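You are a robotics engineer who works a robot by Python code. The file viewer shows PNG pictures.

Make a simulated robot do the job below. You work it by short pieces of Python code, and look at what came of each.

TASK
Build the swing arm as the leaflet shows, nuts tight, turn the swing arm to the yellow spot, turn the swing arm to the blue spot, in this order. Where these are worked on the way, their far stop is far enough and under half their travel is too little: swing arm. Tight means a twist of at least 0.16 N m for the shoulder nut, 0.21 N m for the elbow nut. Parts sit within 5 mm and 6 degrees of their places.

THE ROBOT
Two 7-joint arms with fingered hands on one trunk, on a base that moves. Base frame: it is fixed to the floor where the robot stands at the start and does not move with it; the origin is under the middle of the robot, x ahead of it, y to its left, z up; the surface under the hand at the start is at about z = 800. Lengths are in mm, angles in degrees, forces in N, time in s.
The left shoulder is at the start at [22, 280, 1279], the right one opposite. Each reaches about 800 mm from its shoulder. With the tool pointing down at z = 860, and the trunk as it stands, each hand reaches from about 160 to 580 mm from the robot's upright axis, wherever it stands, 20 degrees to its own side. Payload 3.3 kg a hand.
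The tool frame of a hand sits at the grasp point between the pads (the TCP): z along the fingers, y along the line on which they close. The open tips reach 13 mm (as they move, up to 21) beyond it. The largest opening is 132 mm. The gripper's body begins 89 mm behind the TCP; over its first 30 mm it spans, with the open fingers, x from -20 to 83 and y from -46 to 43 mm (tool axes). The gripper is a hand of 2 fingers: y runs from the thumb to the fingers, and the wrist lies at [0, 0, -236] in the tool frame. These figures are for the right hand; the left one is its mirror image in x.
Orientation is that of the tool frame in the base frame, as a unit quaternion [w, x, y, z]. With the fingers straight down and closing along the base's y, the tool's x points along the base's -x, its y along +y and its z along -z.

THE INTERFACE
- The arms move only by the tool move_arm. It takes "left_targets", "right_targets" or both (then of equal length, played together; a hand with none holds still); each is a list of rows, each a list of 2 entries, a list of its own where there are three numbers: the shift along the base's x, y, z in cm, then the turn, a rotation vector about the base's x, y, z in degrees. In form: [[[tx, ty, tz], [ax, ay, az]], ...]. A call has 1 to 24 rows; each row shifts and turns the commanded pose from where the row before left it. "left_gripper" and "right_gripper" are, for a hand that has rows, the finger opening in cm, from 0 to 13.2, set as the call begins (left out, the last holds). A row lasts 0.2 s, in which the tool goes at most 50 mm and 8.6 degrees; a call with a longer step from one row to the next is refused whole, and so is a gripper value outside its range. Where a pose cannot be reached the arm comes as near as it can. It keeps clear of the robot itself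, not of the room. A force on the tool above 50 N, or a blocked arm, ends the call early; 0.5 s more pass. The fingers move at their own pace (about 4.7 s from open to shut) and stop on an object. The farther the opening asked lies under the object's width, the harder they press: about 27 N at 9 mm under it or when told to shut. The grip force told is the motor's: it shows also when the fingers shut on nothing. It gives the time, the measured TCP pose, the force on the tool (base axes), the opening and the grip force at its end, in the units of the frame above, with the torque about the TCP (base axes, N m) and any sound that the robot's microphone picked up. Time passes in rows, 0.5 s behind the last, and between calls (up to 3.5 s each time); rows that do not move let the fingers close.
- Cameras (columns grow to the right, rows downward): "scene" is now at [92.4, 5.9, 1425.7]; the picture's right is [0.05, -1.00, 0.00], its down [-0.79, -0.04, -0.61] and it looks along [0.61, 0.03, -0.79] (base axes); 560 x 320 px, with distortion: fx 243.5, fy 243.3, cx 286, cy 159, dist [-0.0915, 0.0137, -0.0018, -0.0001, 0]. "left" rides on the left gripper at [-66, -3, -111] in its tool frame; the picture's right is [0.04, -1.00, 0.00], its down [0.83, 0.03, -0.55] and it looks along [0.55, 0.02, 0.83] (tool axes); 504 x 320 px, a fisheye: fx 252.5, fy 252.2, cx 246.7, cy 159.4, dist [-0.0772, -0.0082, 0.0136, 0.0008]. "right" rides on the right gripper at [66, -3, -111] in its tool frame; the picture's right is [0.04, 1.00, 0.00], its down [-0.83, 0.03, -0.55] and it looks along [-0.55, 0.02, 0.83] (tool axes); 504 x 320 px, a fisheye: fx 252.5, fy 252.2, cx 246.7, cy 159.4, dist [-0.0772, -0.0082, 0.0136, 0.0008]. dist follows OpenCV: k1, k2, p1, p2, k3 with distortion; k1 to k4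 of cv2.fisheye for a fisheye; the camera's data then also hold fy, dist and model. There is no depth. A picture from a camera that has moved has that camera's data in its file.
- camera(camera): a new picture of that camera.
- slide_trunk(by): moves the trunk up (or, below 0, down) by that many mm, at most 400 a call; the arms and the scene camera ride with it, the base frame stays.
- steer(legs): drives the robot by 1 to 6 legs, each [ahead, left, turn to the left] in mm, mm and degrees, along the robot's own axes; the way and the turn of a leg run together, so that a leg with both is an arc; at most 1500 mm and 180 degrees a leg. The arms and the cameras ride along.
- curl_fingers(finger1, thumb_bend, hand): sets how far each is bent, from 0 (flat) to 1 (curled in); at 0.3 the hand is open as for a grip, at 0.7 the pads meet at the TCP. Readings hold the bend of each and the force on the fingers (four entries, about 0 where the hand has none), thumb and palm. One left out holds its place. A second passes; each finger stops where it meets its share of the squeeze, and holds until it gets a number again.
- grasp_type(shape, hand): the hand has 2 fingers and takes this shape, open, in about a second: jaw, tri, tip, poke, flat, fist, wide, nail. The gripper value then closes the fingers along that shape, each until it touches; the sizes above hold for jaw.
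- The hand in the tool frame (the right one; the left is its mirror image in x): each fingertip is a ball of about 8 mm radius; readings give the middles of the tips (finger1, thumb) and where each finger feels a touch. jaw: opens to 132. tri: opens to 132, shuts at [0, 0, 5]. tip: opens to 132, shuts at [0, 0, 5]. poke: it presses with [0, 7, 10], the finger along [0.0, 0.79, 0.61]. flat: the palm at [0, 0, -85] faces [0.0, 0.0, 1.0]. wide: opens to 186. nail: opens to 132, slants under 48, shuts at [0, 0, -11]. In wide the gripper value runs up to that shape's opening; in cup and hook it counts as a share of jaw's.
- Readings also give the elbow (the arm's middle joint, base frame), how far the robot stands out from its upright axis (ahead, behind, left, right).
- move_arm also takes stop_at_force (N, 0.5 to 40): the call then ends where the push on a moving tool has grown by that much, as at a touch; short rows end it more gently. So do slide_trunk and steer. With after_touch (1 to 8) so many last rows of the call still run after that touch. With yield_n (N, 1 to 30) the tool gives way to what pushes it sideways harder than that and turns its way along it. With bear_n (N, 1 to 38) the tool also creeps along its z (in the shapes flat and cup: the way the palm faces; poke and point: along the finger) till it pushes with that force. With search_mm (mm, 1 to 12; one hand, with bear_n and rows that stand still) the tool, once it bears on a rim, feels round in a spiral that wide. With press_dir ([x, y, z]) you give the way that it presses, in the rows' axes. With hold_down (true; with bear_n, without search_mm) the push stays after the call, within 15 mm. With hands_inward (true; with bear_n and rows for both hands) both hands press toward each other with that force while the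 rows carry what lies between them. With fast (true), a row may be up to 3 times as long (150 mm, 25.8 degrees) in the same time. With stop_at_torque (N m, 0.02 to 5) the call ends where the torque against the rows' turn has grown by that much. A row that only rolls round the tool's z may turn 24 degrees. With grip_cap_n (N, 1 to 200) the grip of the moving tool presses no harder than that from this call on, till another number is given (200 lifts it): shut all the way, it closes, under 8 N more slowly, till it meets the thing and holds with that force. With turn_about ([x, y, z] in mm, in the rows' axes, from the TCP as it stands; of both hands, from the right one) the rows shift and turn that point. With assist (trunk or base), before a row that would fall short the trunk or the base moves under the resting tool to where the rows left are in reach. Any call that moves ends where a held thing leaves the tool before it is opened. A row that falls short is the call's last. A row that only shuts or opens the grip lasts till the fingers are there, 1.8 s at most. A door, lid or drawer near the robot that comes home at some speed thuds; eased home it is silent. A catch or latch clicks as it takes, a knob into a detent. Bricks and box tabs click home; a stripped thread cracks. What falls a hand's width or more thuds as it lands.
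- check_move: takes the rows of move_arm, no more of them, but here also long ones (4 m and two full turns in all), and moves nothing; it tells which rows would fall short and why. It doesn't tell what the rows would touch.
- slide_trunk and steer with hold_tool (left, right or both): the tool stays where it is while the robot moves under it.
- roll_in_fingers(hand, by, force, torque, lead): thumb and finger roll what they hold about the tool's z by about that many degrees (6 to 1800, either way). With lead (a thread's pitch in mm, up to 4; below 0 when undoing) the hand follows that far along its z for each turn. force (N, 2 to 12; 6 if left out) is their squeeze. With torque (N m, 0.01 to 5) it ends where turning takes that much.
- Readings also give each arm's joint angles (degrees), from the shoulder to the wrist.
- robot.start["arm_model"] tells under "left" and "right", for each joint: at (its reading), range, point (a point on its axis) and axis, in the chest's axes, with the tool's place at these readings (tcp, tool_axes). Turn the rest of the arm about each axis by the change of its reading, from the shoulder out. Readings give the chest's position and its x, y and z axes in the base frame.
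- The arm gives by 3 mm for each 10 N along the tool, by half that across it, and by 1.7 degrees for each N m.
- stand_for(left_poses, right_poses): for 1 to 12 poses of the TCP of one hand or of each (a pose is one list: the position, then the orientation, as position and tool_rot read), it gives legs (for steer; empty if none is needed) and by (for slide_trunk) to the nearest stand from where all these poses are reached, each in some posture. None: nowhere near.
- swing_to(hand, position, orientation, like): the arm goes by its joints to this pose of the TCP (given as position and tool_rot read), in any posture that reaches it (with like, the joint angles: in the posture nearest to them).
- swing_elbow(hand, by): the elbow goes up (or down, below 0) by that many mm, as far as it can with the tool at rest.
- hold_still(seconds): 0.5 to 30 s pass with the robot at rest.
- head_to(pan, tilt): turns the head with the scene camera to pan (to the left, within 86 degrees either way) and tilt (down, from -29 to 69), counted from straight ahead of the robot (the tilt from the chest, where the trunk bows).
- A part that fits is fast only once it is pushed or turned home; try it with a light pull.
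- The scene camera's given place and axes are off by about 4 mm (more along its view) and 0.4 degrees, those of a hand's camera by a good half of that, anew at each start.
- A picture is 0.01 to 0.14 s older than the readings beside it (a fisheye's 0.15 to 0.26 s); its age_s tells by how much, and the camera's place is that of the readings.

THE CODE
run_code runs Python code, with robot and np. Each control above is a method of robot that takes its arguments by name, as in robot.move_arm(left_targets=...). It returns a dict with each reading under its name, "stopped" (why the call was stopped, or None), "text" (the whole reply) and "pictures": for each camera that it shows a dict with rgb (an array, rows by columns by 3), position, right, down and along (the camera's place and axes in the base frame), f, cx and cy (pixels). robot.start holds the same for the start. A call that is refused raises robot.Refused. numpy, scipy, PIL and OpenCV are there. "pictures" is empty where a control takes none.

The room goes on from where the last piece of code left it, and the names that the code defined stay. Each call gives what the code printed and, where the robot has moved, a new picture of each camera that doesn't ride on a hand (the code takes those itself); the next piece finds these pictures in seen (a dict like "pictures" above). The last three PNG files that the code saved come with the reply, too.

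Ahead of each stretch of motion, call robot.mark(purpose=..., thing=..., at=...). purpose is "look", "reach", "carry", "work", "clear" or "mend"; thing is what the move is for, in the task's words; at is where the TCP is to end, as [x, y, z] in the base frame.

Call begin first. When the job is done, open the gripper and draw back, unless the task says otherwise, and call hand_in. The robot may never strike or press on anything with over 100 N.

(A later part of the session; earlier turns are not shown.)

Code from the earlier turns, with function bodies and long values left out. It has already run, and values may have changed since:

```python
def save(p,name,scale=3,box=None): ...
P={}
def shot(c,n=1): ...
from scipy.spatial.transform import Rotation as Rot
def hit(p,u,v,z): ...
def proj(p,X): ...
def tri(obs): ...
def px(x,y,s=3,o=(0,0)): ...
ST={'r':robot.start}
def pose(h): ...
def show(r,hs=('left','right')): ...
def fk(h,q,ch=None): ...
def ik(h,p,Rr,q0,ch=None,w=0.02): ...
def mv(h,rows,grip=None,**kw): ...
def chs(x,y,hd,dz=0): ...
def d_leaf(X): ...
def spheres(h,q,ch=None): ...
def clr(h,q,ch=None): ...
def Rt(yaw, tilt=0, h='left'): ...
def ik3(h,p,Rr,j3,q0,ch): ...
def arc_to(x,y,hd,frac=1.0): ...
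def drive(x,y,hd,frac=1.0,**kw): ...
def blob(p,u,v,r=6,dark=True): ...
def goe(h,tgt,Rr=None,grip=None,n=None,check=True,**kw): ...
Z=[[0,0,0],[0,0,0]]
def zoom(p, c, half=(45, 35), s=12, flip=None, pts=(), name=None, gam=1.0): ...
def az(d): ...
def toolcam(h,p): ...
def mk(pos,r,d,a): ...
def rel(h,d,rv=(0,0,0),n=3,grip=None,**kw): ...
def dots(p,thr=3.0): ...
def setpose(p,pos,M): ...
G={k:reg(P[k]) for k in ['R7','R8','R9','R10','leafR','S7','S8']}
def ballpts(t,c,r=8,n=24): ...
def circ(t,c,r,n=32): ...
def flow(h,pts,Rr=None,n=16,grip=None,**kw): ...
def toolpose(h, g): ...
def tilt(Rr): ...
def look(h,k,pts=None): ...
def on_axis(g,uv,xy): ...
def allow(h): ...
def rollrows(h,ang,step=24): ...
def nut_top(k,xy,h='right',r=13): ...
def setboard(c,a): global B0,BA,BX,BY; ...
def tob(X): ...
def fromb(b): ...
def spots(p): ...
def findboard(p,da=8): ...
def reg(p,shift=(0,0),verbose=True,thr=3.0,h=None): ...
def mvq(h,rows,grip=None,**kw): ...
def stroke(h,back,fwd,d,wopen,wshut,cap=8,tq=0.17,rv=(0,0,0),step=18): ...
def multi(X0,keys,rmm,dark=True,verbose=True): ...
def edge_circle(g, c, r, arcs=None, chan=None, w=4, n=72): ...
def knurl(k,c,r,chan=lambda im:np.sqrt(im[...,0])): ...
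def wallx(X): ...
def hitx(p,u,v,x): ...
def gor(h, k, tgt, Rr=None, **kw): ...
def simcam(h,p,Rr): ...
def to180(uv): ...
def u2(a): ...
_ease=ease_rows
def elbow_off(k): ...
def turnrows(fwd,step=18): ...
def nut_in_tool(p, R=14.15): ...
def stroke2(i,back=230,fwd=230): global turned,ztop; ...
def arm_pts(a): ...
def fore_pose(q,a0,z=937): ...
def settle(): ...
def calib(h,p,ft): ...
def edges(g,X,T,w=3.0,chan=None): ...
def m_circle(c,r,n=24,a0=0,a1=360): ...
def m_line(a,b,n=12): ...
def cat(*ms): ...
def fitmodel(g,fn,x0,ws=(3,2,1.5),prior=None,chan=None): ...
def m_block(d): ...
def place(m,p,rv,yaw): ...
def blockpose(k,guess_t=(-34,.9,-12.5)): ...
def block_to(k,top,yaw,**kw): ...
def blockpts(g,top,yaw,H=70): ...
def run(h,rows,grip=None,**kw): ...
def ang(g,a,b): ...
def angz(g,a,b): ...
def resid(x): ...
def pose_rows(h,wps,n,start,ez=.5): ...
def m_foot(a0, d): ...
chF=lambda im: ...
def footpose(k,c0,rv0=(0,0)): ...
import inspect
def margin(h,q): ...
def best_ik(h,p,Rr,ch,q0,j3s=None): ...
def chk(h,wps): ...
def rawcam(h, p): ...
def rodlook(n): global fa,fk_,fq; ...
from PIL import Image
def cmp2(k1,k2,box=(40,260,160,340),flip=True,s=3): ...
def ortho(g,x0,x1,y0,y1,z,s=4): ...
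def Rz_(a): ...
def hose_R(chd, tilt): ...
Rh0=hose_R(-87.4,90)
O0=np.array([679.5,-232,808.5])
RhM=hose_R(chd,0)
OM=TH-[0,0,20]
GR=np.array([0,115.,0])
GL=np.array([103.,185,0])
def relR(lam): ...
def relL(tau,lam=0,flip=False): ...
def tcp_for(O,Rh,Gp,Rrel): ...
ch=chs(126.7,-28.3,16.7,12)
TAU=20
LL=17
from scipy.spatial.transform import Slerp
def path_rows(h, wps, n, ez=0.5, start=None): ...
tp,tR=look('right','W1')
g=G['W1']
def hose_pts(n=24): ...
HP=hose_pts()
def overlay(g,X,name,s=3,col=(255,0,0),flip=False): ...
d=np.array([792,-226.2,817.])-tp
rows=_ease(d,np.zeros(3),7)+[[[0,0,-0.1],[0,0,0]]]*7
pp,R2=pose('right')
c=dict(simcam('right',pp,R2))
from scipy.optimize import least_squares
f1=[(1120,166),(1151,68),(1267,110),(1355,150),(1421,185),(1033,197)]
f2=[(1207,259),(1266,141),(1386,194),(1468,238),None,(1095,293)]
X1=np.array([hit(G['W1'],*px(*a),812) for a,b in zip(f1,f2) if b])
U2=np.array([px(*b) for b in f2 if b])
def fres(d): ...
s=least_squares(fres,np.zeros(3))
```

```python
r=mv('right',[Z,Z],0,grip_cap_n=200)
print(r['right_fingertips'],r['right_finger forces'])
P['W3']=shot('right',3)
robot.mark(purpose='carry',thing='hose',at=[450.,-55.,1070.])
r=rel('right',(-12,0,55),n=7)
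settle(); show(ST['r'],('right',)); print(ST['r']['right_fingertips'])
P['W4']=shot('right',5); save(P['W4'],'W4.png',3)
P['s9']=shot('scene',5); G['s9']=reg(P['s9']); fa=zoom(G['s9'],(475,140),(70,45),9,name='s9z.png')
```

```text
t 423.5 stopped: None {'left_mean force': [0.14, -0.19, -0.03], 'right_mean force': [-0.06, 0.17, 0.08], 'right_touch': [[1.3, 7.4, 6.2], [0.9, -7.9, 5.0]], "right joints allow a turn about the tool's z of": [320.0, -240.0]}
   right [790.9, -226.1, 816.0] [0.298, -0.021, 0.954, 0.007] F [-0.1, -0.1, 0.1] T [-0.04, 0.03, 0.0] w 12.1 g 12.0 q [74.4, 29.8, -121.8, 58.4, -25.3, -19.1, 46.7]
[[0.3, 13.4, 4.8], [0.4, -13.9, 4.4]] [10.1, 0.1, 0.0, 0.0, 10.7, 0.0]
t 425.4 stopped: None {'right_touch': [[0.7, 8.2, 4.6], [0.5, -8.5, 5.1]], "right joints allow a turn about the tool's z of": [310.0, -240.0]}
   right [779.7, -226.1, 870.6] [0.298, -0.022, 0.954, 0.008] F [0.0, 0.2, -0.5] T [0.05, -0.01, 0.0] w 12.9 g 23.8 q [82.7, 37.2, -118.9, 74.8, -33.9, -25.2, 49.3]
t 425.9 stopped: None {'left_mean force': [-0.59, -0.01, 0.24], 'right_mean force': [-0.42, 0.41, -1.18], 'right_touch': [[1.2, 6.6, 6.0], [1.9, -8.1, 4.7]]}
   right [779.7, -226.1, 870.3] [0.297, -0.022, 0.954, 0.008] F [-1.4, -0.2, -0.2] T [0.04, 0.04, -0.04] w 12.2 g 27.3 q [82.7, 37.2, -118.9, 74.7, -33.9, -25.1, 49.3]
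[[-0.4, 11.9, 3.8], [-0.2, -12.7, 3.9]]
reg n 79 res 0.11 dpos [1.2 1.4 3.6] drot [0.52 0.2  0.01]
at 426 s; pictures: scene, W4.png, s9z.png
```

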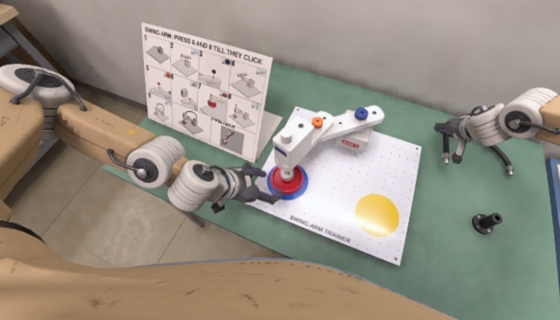

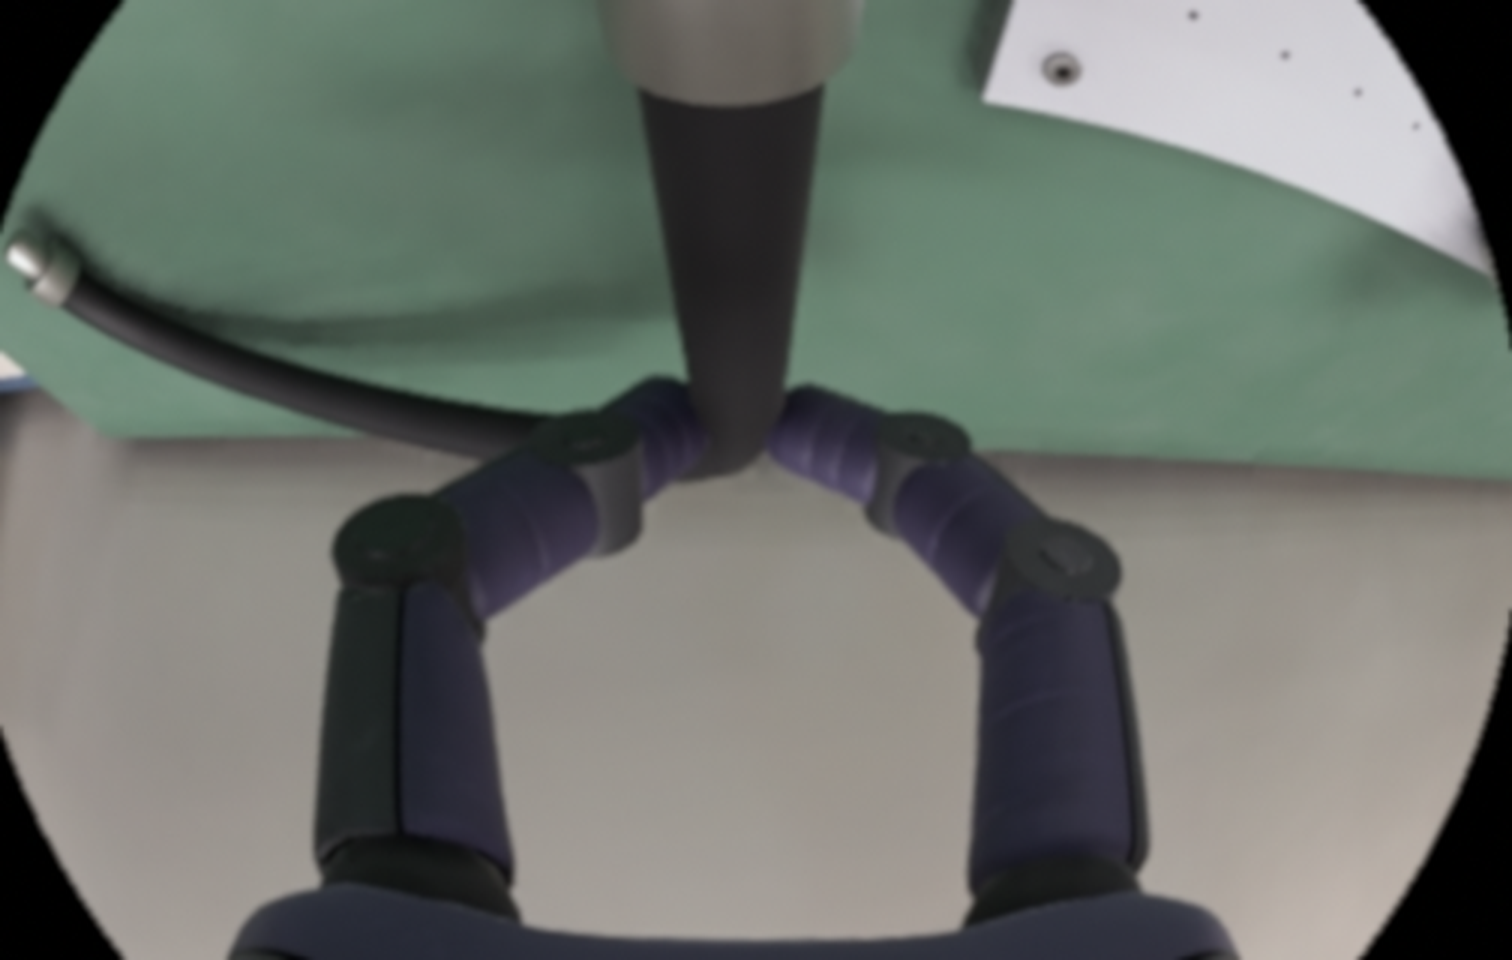

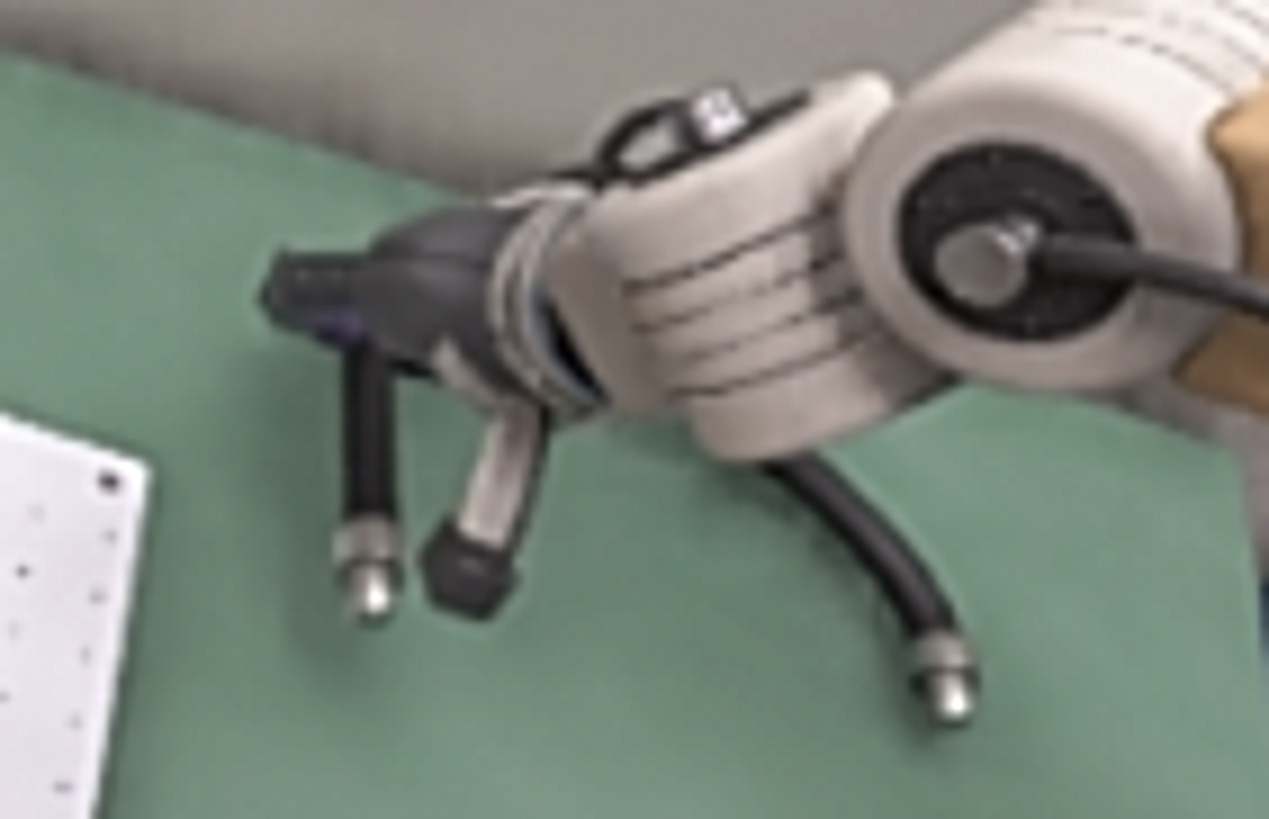

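```python
r=robot.hold_still(seconds=2); show(r,('right',))
P['W5']=shot('right',5); cmp2('W4','W5',box=(0,200,0,300),flip=False,s=2)
pp,R2=pose('right'); c=dict(simcam('right',pp,R2)); c['rgb']=P['W5']['rgb']
print('short pin',tri([(c,*px(26,258)),(G['s9'],*fa(951,700))]))
print('long ferrule top',tri([(c,*px(731,60)),(G['s9'],*fa(368,530))]))
print('long tip on leg line:',[hit(G['s9'],*fa(368,612),z).round(1) for z in (865,875,885)])
```

```text
t 427.9 stopped: None {'left_mean force': [-0.1, 0.06, -0.15], 'right_mean force': [-0.07, 0.1, -0.66], 'right_touch': [[0.8, 6.3, 4.7], [0.8, -7.9, 4.9]]}
   right [779.7, -226.1, 870.3] [0.297, -0.022, 0.954, 0.008] F [-0.4, 0.3, -0.6] T [0.06, 0.04, -0.01] w 12.2 g 26.9 q [82.7, 37.2, -118.9, 74.7, -33.8, -25.1, 49.3]
short pin (array([ 776.4, -458.5,  814.4]), [array([0., 0.]), array([-0.,  0.])])
long ferrule top (array([ 700.7, -232.4,  872.1]), [array([0.2, 0.7]), array([-0. ,  0.1])])
long tip on leg line: [array([ 676.7, -239.7,  865. ]), array([ 668.4, -235.3,  875. ]), array([ 660.1, -231. ,  885. ])]
at 428 s; pictures: scene, cmp.png
```

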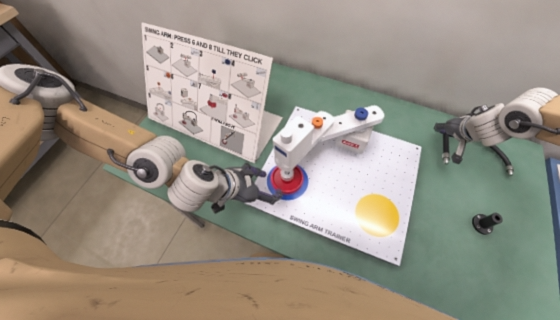

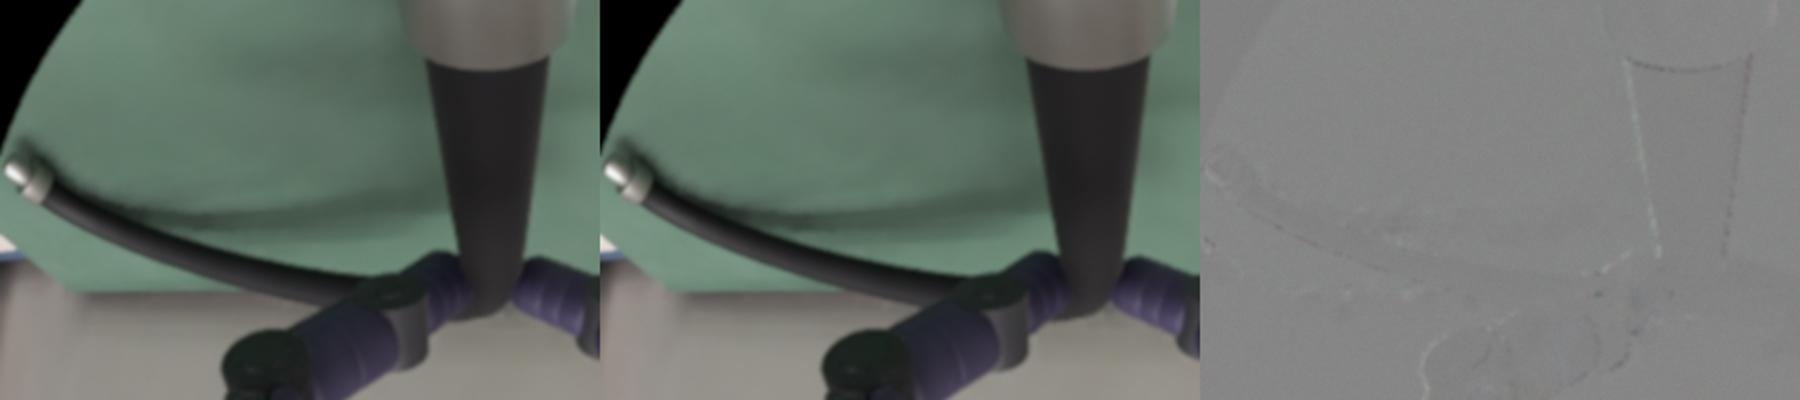

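```python
def kabsch(A,B,w=None):
    A=np.array(A,float);B=np.array(B,float); w=np.ones(len(A)) if w is None else np.array(w,float)
    a=np.average(A,0,w); b=np.average(B,0,w); R,_=Rot.align_vectors(B-b,A-a,weights=w); return b-R.apply(a),R
pp,R2=pose('right')
A=[GR,(238.6,101,0),(0,34,0)]; Bw=[pp+R2.apply([0.8,-0.5,4.8]),(776.4,-458.5,814.4),(700.7,-232.4,872.1)]
O1,Rh1=kabsch(A,Bw); print(O1,Rh1.as_matrix(),(O1+Rh1.apply(np.array(A,float))-Bw).round(1))
RR_rel=Rh1.inv()*R2
def hs(cd,tl,dip=0):
    R=hose_R(cd,tl); c=R.apply([1,0,0]); ax=np.cross([0,0,1],c)
    return Rot.from_rotvec(ax*np.radians(dip))*R
def rp(gp,Rh):
    return tcp_for(np.array(gp,float)-Rh.apply(GR),Rh,GR,RR_rel)
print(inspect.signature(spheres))
q=np.array(ST['r']['right_joint angles'])
way=[((770,-222,915),hs(-86,75,13)),((735,-205,990),hs(-76,48,12)),((660,-170,1045),hs(-52,25,8)),((550,-115,1065),hs(-12,20,4)),((450,-55,1070),hs(30,20,0))]
for gp,Rh in way:
    p,R=rp(gp,Rh); O=np.array(gp)-Rh.apply(GR); X=O+Rh.apply(HP)
    print(gp,'wrist',(p-R.apply([0,0,236])).round(),'cam',(p+R.apply([85,0,-111])).round(),'hose min z',X[:,2].min().round(),'max x',X[:,0].max().round(),'short',X[-1].round())
print(chk('right',[rp(*w) for w in way]))
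for gp,Rh in way:
    p,R=rp(gp,Rh); out=ik('right',p,R,q); print(out); q=np.array(out[0],float)
for cd,tl in [(30,20),(40,20),(40,28),(30,28)]:
    Rh=hs(cd,tl); O=np.array([450,-55,1070.])-Rh.apply(GR); pL,RL=tcp_for(O,Rh,GL,relL(TAU,LL,True))
    print(cd,tl,pL.round(),best_ik('left',pL,RL,ch,np.array([100,20,-110,100,-30,20,-80.]),[-120,-100]))
for base in [(130,-28,0,12),(130,-28,-8,12),(130,-28,-15,12)]:
    p,R=tcp_for(OM+[0,0,30],RhM,GL,relL(TAU,LL,True)); print(base,best_ik('left',p,R,chs(*base),np.array([130,0,-125,90,-58,13,50.]),[-125,-105]))
```

```text
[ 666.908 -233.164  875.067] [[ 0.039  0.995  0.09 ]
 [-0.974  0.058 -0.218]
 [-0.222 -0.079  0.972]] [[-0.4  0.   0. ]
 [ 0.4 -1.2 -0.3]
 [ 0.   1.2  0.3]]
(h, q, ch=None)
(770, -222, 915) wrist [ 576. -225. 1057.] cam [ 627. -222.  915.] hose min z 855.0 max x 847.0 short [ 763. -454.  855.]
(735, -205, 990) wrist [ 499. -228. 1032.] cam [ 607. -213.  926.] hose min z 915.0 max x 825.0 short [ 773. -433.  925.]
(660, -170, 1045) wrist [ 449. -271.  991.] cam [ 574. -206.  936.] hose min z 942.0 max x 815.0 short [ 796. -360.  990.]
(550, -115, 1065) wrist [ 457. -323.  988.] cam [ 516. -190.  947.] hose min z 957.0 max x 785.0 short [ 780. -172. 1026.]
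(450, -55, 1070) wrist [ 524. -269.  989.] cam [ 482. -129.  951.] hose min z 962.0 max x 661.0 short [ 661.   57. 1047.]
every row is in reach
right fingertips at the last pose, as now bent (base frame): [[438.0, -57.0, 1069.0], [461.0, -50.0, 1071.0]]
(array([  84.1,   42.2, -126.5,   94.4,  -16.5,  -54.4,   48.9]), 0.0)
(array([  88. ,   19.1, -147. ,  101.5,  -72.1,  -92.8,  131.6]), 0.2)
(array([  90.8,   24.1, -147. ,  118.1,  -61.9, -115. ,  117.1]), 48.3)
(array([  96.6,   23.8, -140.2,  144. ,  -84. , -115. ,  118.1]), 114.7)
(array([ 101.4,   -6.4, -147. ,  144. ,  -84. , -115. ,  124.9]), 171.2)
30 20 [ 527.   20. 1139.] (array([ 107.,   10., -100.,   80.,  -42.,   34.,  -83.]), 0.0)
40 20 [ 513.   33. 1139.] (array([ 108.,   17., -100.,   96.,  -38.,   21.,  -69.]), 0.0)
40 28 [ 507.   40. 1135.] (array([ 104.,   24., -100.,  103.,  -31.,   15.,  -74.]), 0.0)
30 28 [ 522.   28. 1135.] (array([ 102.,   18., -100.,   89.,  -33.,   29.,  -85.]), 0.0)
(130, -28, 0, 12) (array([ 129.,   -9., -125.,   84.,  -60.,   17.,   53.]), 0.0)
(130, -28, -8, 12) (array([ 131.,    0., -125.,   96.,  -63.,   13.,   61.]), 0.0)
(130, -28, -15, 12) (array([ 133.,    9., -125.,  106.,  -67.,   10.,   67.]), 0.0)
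at 428 s; pictures: scene
```

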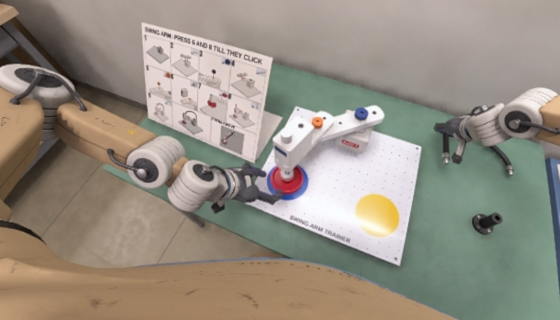

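```python
q_now=np.array(ST['r']['right_joint angles'])
gpH=np.array([455,-55,1070.]); RhH=hs(35,22,0)
pH,RHd=rp(gpH,RhH)
for j3 in (-115,-100,-85):
    print(j3,ik3('right',pH,RHd,j3,np.array([55,55,-100,98,20,55,-30.]),ch))
def follow(h,poses,q,j3s):
    for (p,R),j3 in zip(poses,j3s):
        q,e=ik3(h,p,R,j3,q,ch); pts_=fk(h,q,ch)[2]; print('  ',q.astype(int),e,'elbow',pts_[3].round(),'wrist',pts_[5].round())
way=[((768,-220,915),hs(-83,78,13)),((730,-195,980),hs(-64,56,12)),((665,-160,1030),hs(-36,38,9)),((560,-110,1060),hs(0,27,4)),(gpH,RhH)]
follow('right',[rp(*w) for w in way],q_now,[-115,-110,-105,-100,-100])
q=q_now.copy()
rows=path_rows('right',[rp(*w) for w in way],24,ez=0.3)
def sim_rows(h,rows,q,every=3,held=None):
    p,R=pose(h)
    for i,(d,rv) in enumerate(rows):
        p=p+np.array(d)*10; R=Rot.from_rotvec(np.radians(rv))*R
        q,e=ik(h,p,R,q); q=np.array(q,float)
        if i%every==every-1:
            pts_=fk(h,q)[2]; s=''
            if held is not None:
                X=held(p,R); s=f'hose minz {X[:,2].min():.0f} maxx {X[:,0].max():.0f} tips {X[0].round()} {X[-1].round()}'
            print('  ',i,p.round(),q.astype(int),round(e),'elb',pts_[3].round(),'wr',pts_[5].round(),s)
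    return q
def heldR(p,R):
    Rh=R*RR_rel.inv(); return p+R.apply([0,0,4.5])+Rh.apply(HP-GR)
sim_rows('right',rows,q_now,2,heldR)
print(robot.check_move(right_targets=rows)['text'])
```

```text
-115 (array([  55.,   47., -115.,   84.,   55.,   65.,  -11.]), 0.0)
-100 (array([  49.,   50., -100.,   88.,   33.,   68.,  -24.]), 0.0)
-85 (array([ 42.,  52., -85.,  90.,  12.,  69., -36.]), 0.0)
   [  78   48 -115   94  -17  -49   37] 0.0 elbow [ 482. -420. 1232.] wrist [ 580. -236. 1065.]
   [  57   58 -110  107   45  -41  -22] 0.0 elbow [ 430. -471. 1185.] wrist [ 510. -270. 1051.]
   [  45   64 -105  106   54   -1  -29] 0.0 elbow [ 396. -499. 1177.] wrist [ 487. -323. 1027.]
   [  43   63 -100   97   47   40  -24] 0.0 elbow [ 396. -496. 1171.] wrist [ 513. -339. 1011.]
   [  49   50 -100   88   33   68  -24] 0.0 elbow [ 432. -441. 1148.] wrist [ 548. -263.  996.]
right max step mm/deg 22.2 7.1
   1 [ 772. -223.  898.] [  83   42 -121   87  -26  -39   48] 0 elb [ 501. -396. 1248.] wr [ 607. -233. 1068.] hose minz 840 maxx 856 tips [ 661. -231.  885.] [ 771. -457.  840.]
   3 [ 760. -218.  928.] [  85   45 -128   98   -9  -52   40] 0 elb [ 494. -415. 1254.] wr [ 569. -236. 1066.] hose minz 865 maxx 852 tips [ 653. -227.  895.] [ 775. -449.  865.]
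   5 [ 743. -207.  959.] [  88   45 -147  104   33  -57   14] 0 elb [ 493. -419. 1256.] wr [ 534. -251. 1060.] hose minz 894 maxx 855 tips [ 645. -226.  907.] [ 795. -432.  894.]
   7 [ 721. -193.  987.] [  79   48 -147  106   63  -45  -14] 0 elb [ 478. -436. 1226.] wr [ 508. -275. 1052.] hose minz 920 maxx 862 tips [ 636. -224.  920.] [ 817. -404.  923.]
   9 [ 694. -179. 1011.] [  74   51 -147  106   73  -28  -23] 0 elb [ 464. -452. 1212.] wr [ 494. -302. 1040.] hose minz 931 maxx 867 tips [ 626. -219.  931.] [ 835. -363.  950.]
   11 [ 662. -163. 1030.] [  71   54 -147  103   76  -10  -22] 0 elb [ 454. -463. 1206.] wr [ 490. -326. 1029.] hose minz 940 maxx 866 tips [ 612. -209.  940.] [ 845. -309.  974.]
   13 [ 626. -146. 1044.] [  70   55 -147  100   76    5  -19] 0 elb [ 449. -468. 1205.] wr [ 495. -342. 1022.] hose minz 949 maxx 853 tips [ 593. -196.  949.] [ 839. -245.  993.]
   15 [ 587. -128. 1054.] [  69   54 -147   95   77   19  -15] 0 elb [ 451. -464. 1201.] wr [ 505. -347. 1016.] hose minz 955 maxx 825 tips [ 570. -178.  955.] [ 819. -173. 1011.]
   17 [ 550. -109. 1060.] [  67   50 -146   90   80   30  -11] 0 elb [ 458. -449. 1192.] wr [ 516. -338. 1008.] hose minz 958 maxx 789 tips [ 547. -156.  958.] [ 787. -103. 1026.]
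   19 [ 515.  -91. 1065.] [  66   46 -144   85   82   38   -6] 0 elb [ 465. -431. 1182.] wr [ 529. -319. 1003.] hose minz 961 maxx 748 tips [ 524. -133.  961.] [ 748.  -37. 1037.]
   21 [ 484.  -74. 1068.] [  65   42 -142   81   83   46   -1] 0 elb [ 472. -411. 1172.] wr [ 541. -294. 1000.] hose minz 963 maxx 702 tips [ 501. -111.  963.] [ 702.   24. 1044.]
   23 [ 457.  -59. 1069.] [  63   37 -138   77   84   54    4] 0 elb [ 475. -390. 1160.] wr [ 549. -265.  997.] hose minz 963 maxx 656 tips [480. -90. 963.] [ 656.   74. 1048.]
every row is in reach
right fingertips at the last pose, as now bent (base frame): [[443.0, -58.0, 1069.0], [466.0, -49.0, 1071.0]]
at 428 s; pictures: scene
```

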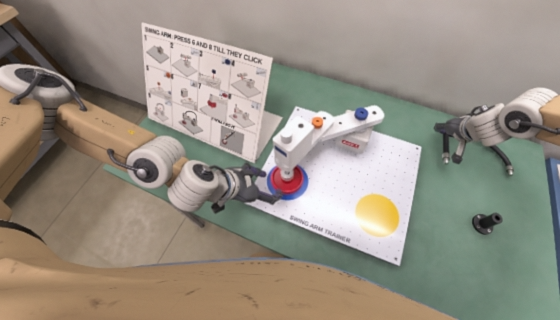

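```python
r=run('right',rows[:7])
P['W6']=shot('right',3); save(P['W6'],'W6.png',2); cmp2('W5','W6',box=(0,200,0,300),flip=False,s=2)
```

```text
t 429.9 stopped: None {'right_touch': [[0.7, 7.7, 5.6], [1.3, -8.3, 4.6]], "right joints allow a turn about the tool's z of": [200.0, -160.0]}
   right [730.5, -199.8, 974.3] [0.566, -0.104, 0.813, 0.091] F [0.1, -0.3, -0.3] T [0.04, 0.06, 0.02] w 12.8 g 26.9 q [78.5, 50.0, -140.2, 106.5, 52.2, -51.3, -8.5]
   leaflet clearance 436 elbow [471.2, -438.8, 1228.0]
at 430 s; pictures: scene, W6.png, cmp.png
```

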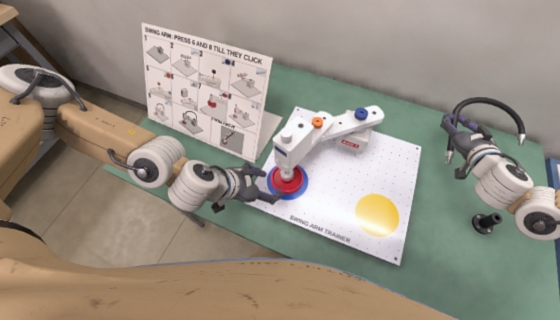

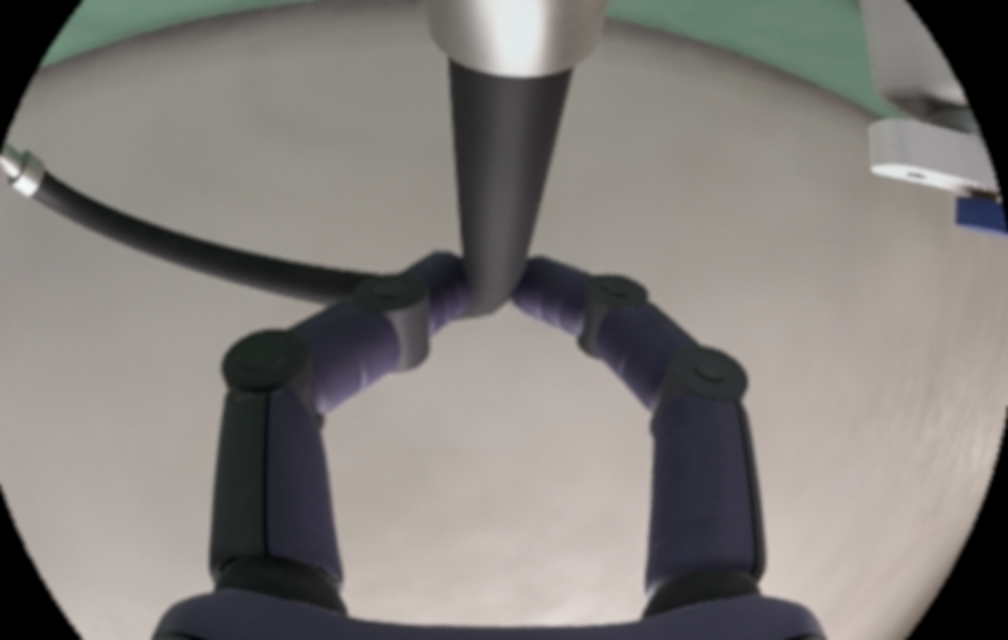

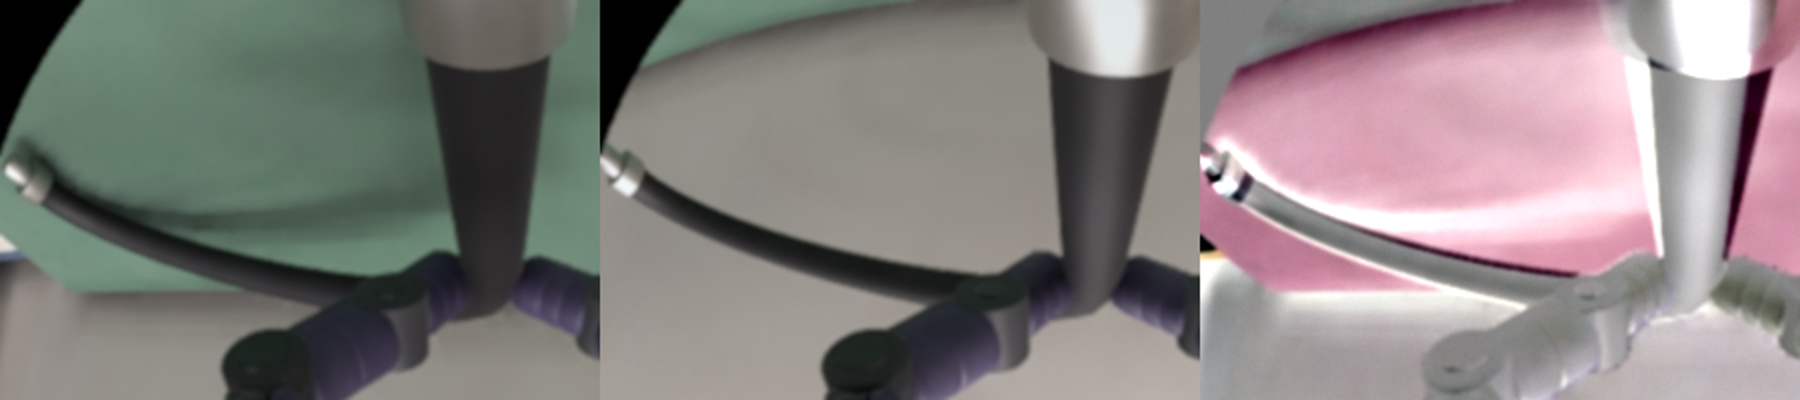

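```python
RLrel=relL(TAU,LL,True)
OH=gpH-RhH.apply(GR); pL,RL=tcp_for(OH,RhH,GL,RLrel); preL=pL-RL.apply([0,0,60]); print(pL,preL,RL.as_matrix())
rowsR=path_rows('right',[rp(*w) for w in way[2:]],24,ez=0.5)
Rmid=Slerp([0,1],Rot.concatenate([Rt(135,16),RL]))(0.55)
rowsL=path_rows('left',[((390,179,890),Rt(155,34)),((378,188,965),Rt(150,21)),((392,182,1065),Rt(130,16)),((440,135,1150),Rmid),(preL,RL)],24,ez=0.3)
sim_rows('left',rowsL,np.array(ST['r']['left_joint angles']),3)
print(robot.check_move(left_targets=rowsL,right_targets=rowsR)['text'])
```

```text
[ 523.758   28.672 1138.101] [ 516.106   70.184 1180.741] [[-0.896 -0.426  0.128]
 [-0.388  0.609 -0.692]
 [ 0.217 -0.669 -0.711]]
right max step mm/deg 18.3 5.6
left max step mm/deg 33.5 7.3
   2 [380. 186. 934.] [  97   27 -124  136  -46  -38   50] 0 elb [ 297.  430. 1307.] wr [ 289.  233. 1147.] 
   5 [ 384.  186. 1029.] [ 117   27 -115  135  -52   -3   47] 0 elb [ 274.  423. 1404.] wr [ 333.  232. 1255.] 
   8 [ 400.  176. 1089.] [ 125   29 -111  129  -52   12   27] 0 elb [ 252.  423. 1437.] wr [ 357.  232. 1315.] 
   11 [ 417.  159. 1124.] [ 127   33 -108  129  -48   12    6] 0 elb [ 235.  437. 1440.] wr [ 356.  240. 1338.] 
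   14 [ 437.  138. 1147.] [ 125   36 -107  126  -42   12  -15] 0 elb [ 229.  450. 1428.] wr [ 366.  250. 1343.] 
   17 [ 462.  116. 1164.] [ 123   34 -107  118  -37   18  -36] 0 elb [ 242.  444. 1421.] wr [ 399.  250. 1347.] 
   20 [ 490.   92. 1175.] [ 120   29 -108  106  -31   26  -55] 0 elb [ 264.  425. 1417.] wr [ 442.  245. 1350.] 
   23 [ 516.   70. 1181.] [ 118   22 -110   94  -27   35  -70] 0 elb [ 289.  397. 1414.] wr [ 486.  234. 1349.] 
every row is in reach
left fingertips at the last pose, as now bent (base frame): [[505.0, 85.0, 1156.0], [531.0, 47.0, 1198.0]]
right fingertips at the last pose, as now bent (base frame): [[444.0, -59.0, 1069.0], [467.0, -49.0, 1070.0]]
at 430 s; pictures: scene
```

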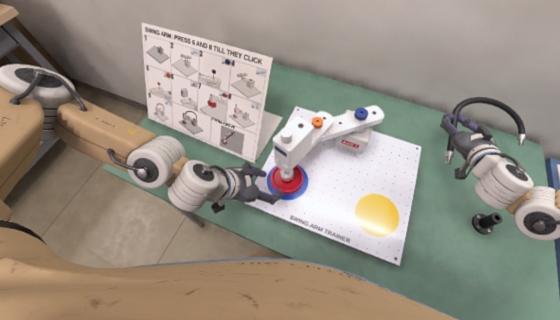

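```python
robot.mark(purpose='carry',thing='hose',at=[float(v) for v in pH])
r=robot.move_arm(left_targets=rowsL,right_targets=rowsR); show(r)
settle(); show(ST['r'])
P['X1']=shot('left',5); P['W7']=shot('right',5); P['s10']=shot('scene',5); G['s10']=reg(P['s10'])
save(P['X1'],'X1.png',3); save(P['W7'],'W7.png',3); save(G['s10'],'s10.png',3)
```

```text
t 432.6 stopped: stopped in row 11 (right hand): the held thing left the tool; the commanded pose is now the measured one {"left joints allow a turn about the tool's z of": [190.0, -150.0], "right joints allow a turn about the tool's z of": [200.0, -150.0], 'heard': 'thud, thud', 'stopped in row 11 (right hand)': 'the held thing left the tool; the commanded pose is now the measured one'}
   left [408.5, 166.5, 1109.1] [0.055, 0.808, -0.561, 0.173] F [-1.0, -0.3, -0.3] T [0.0, -0.02, 0.0] w 45.5 g 0.1 q [124.2, 31.8, -104.5, 129.3, -55.8, 13.1, 17.2]
   right [634.9, -149.2, 1039.8] [0.651, -0.302, 0.607, 0.341] F [-0.3, -0.4, 0.0] T [-0.02, 0.03, 0.01] w 0.2 g 11.3 q [55.2, 63.1, -120.3, 103.0, 60.6, 9.5, -25.1]
t 433.2 stopped: None {'left_mean force': [0.05, 0.11, -0.11], 'right_mean force': [0.1, -0.13, 0.02]}
   left [408.4, 166.5, 1108.9] [0.054, 0.809, -0.559, 0.174] F [0.3, -0.3, 1.3] T [-0.04, -0.03, -0.02] w 45.5 g 0.0 q [124.2, 31.8, -104.5, 129.4, -55.8, 13.1, 17.4]
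   right [635.0, -149.1, 1039.9] [0.651, -0.302, 0.607, 0.341] F [-0.5, 0.6, 0.2] T [-0.03, 0.0, 0.01] w 0.2 g 2.7 q [55.2, 63.0, -120.3, 103.0, 60.7, 9.5, -25.1]
reg n 78 res 0.11 dpos [0.9 3.3 2.6] drot [ 0.35  0.14 -0.02]
at 434 s; pictures: scene, X1.png, W7.png, s10.png
```

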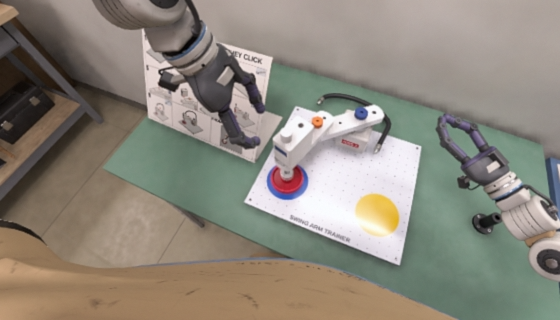

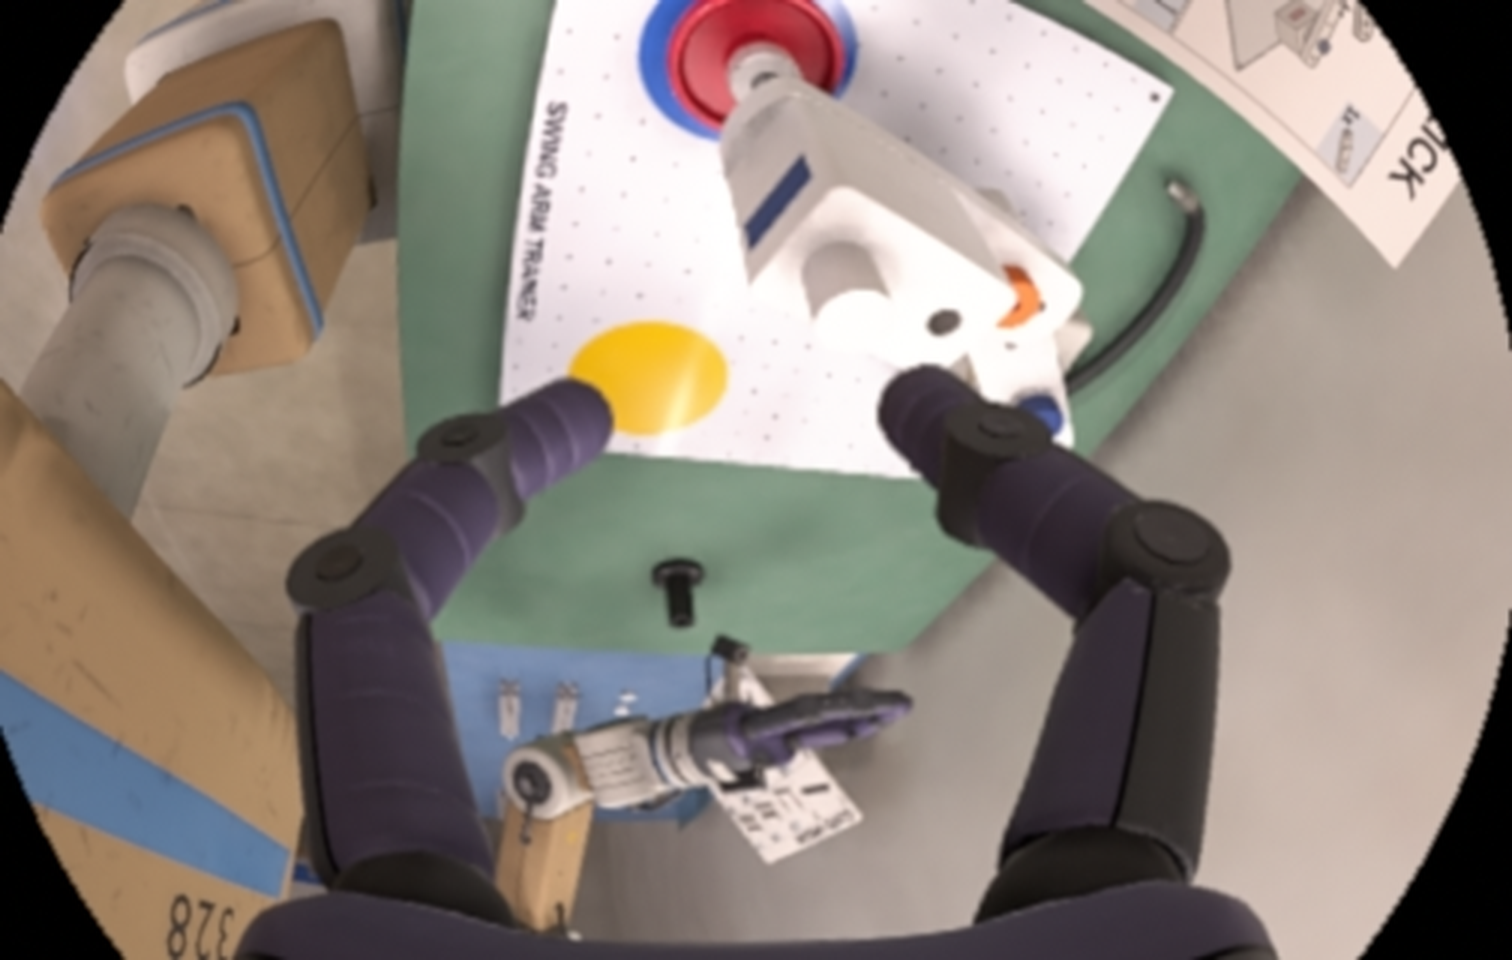

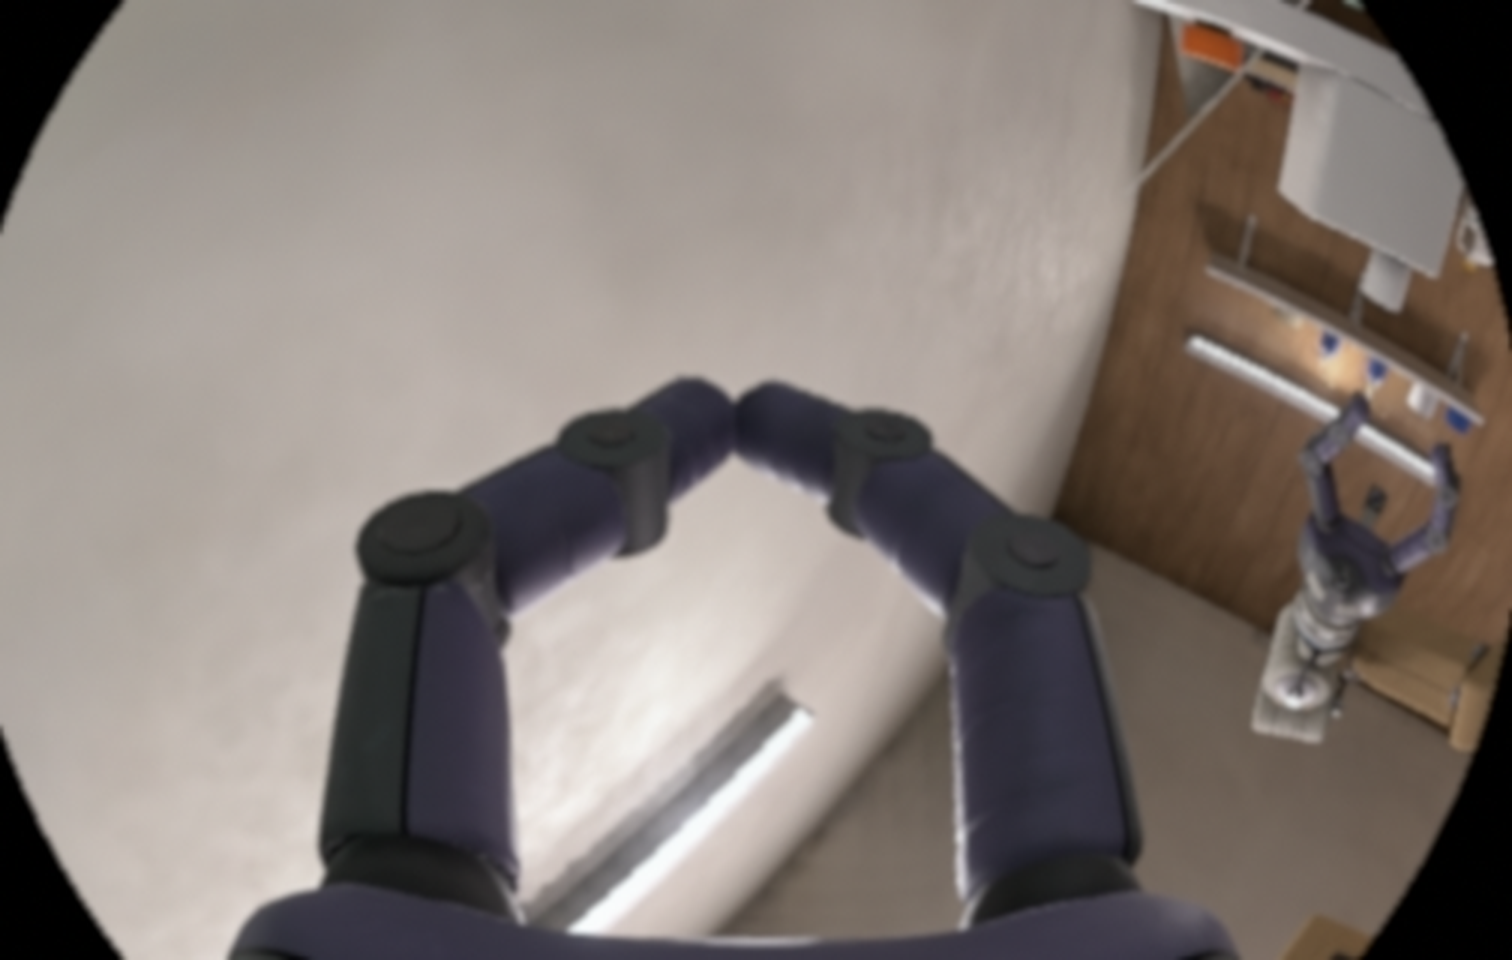

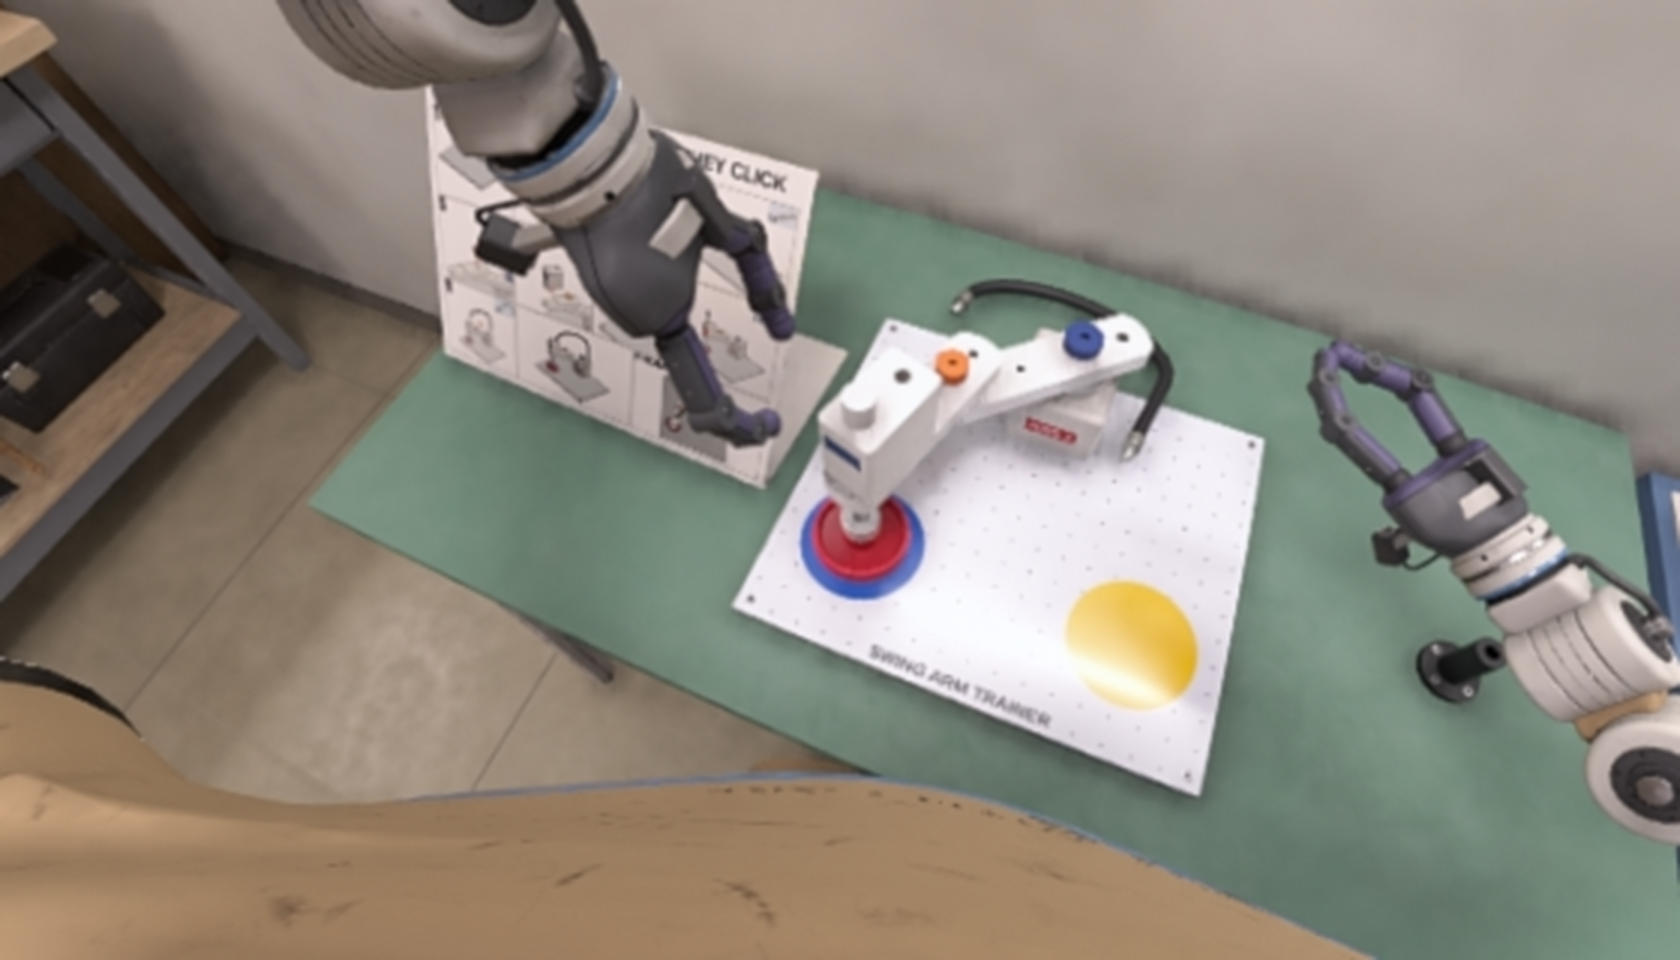

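```python
G['X1']=reg(P['X1'],h='left')
box=(630,950,-110,250)
a=ortho(G['s10'],*box,810,3); b=ortho(G['X1'],*box,810,3)
Image.fromarray(a).save('o1.png'); Image.fromarray(b).save('o2.png')
gs=G['s10']
print('rear hole',hit(gs,*blob(gs,*px(902,376),4)[:2],1010),'tail',hit(gs,*blob(gs,*px(1122,337),3)[:2],919))
gs=G['s8']
print('before   ',hit(gs,*blob(gs,*px(902,377),4)[:2],1010),'tail',hit(gs,*blob(gs,*px(1122,338),3)[:2],919))
fa=zoom(G['s10'],(352,122),(48,38),12,name='s10z.png')
```

```text
reg n 68 res 0.1 dpos [ 1.2 -3.1 -0.8] drot [-0.17  0.01  0.21]
rear hole [ 508.798  128.978 1010.   ] tail [705.921  -7.2   919.   ]
before    [ 509.692  128.875 1010.   ] tail [706.033  -7.392 919.   ]
at 434 s; pictures: o1.png, o2.png, s10z.png
```

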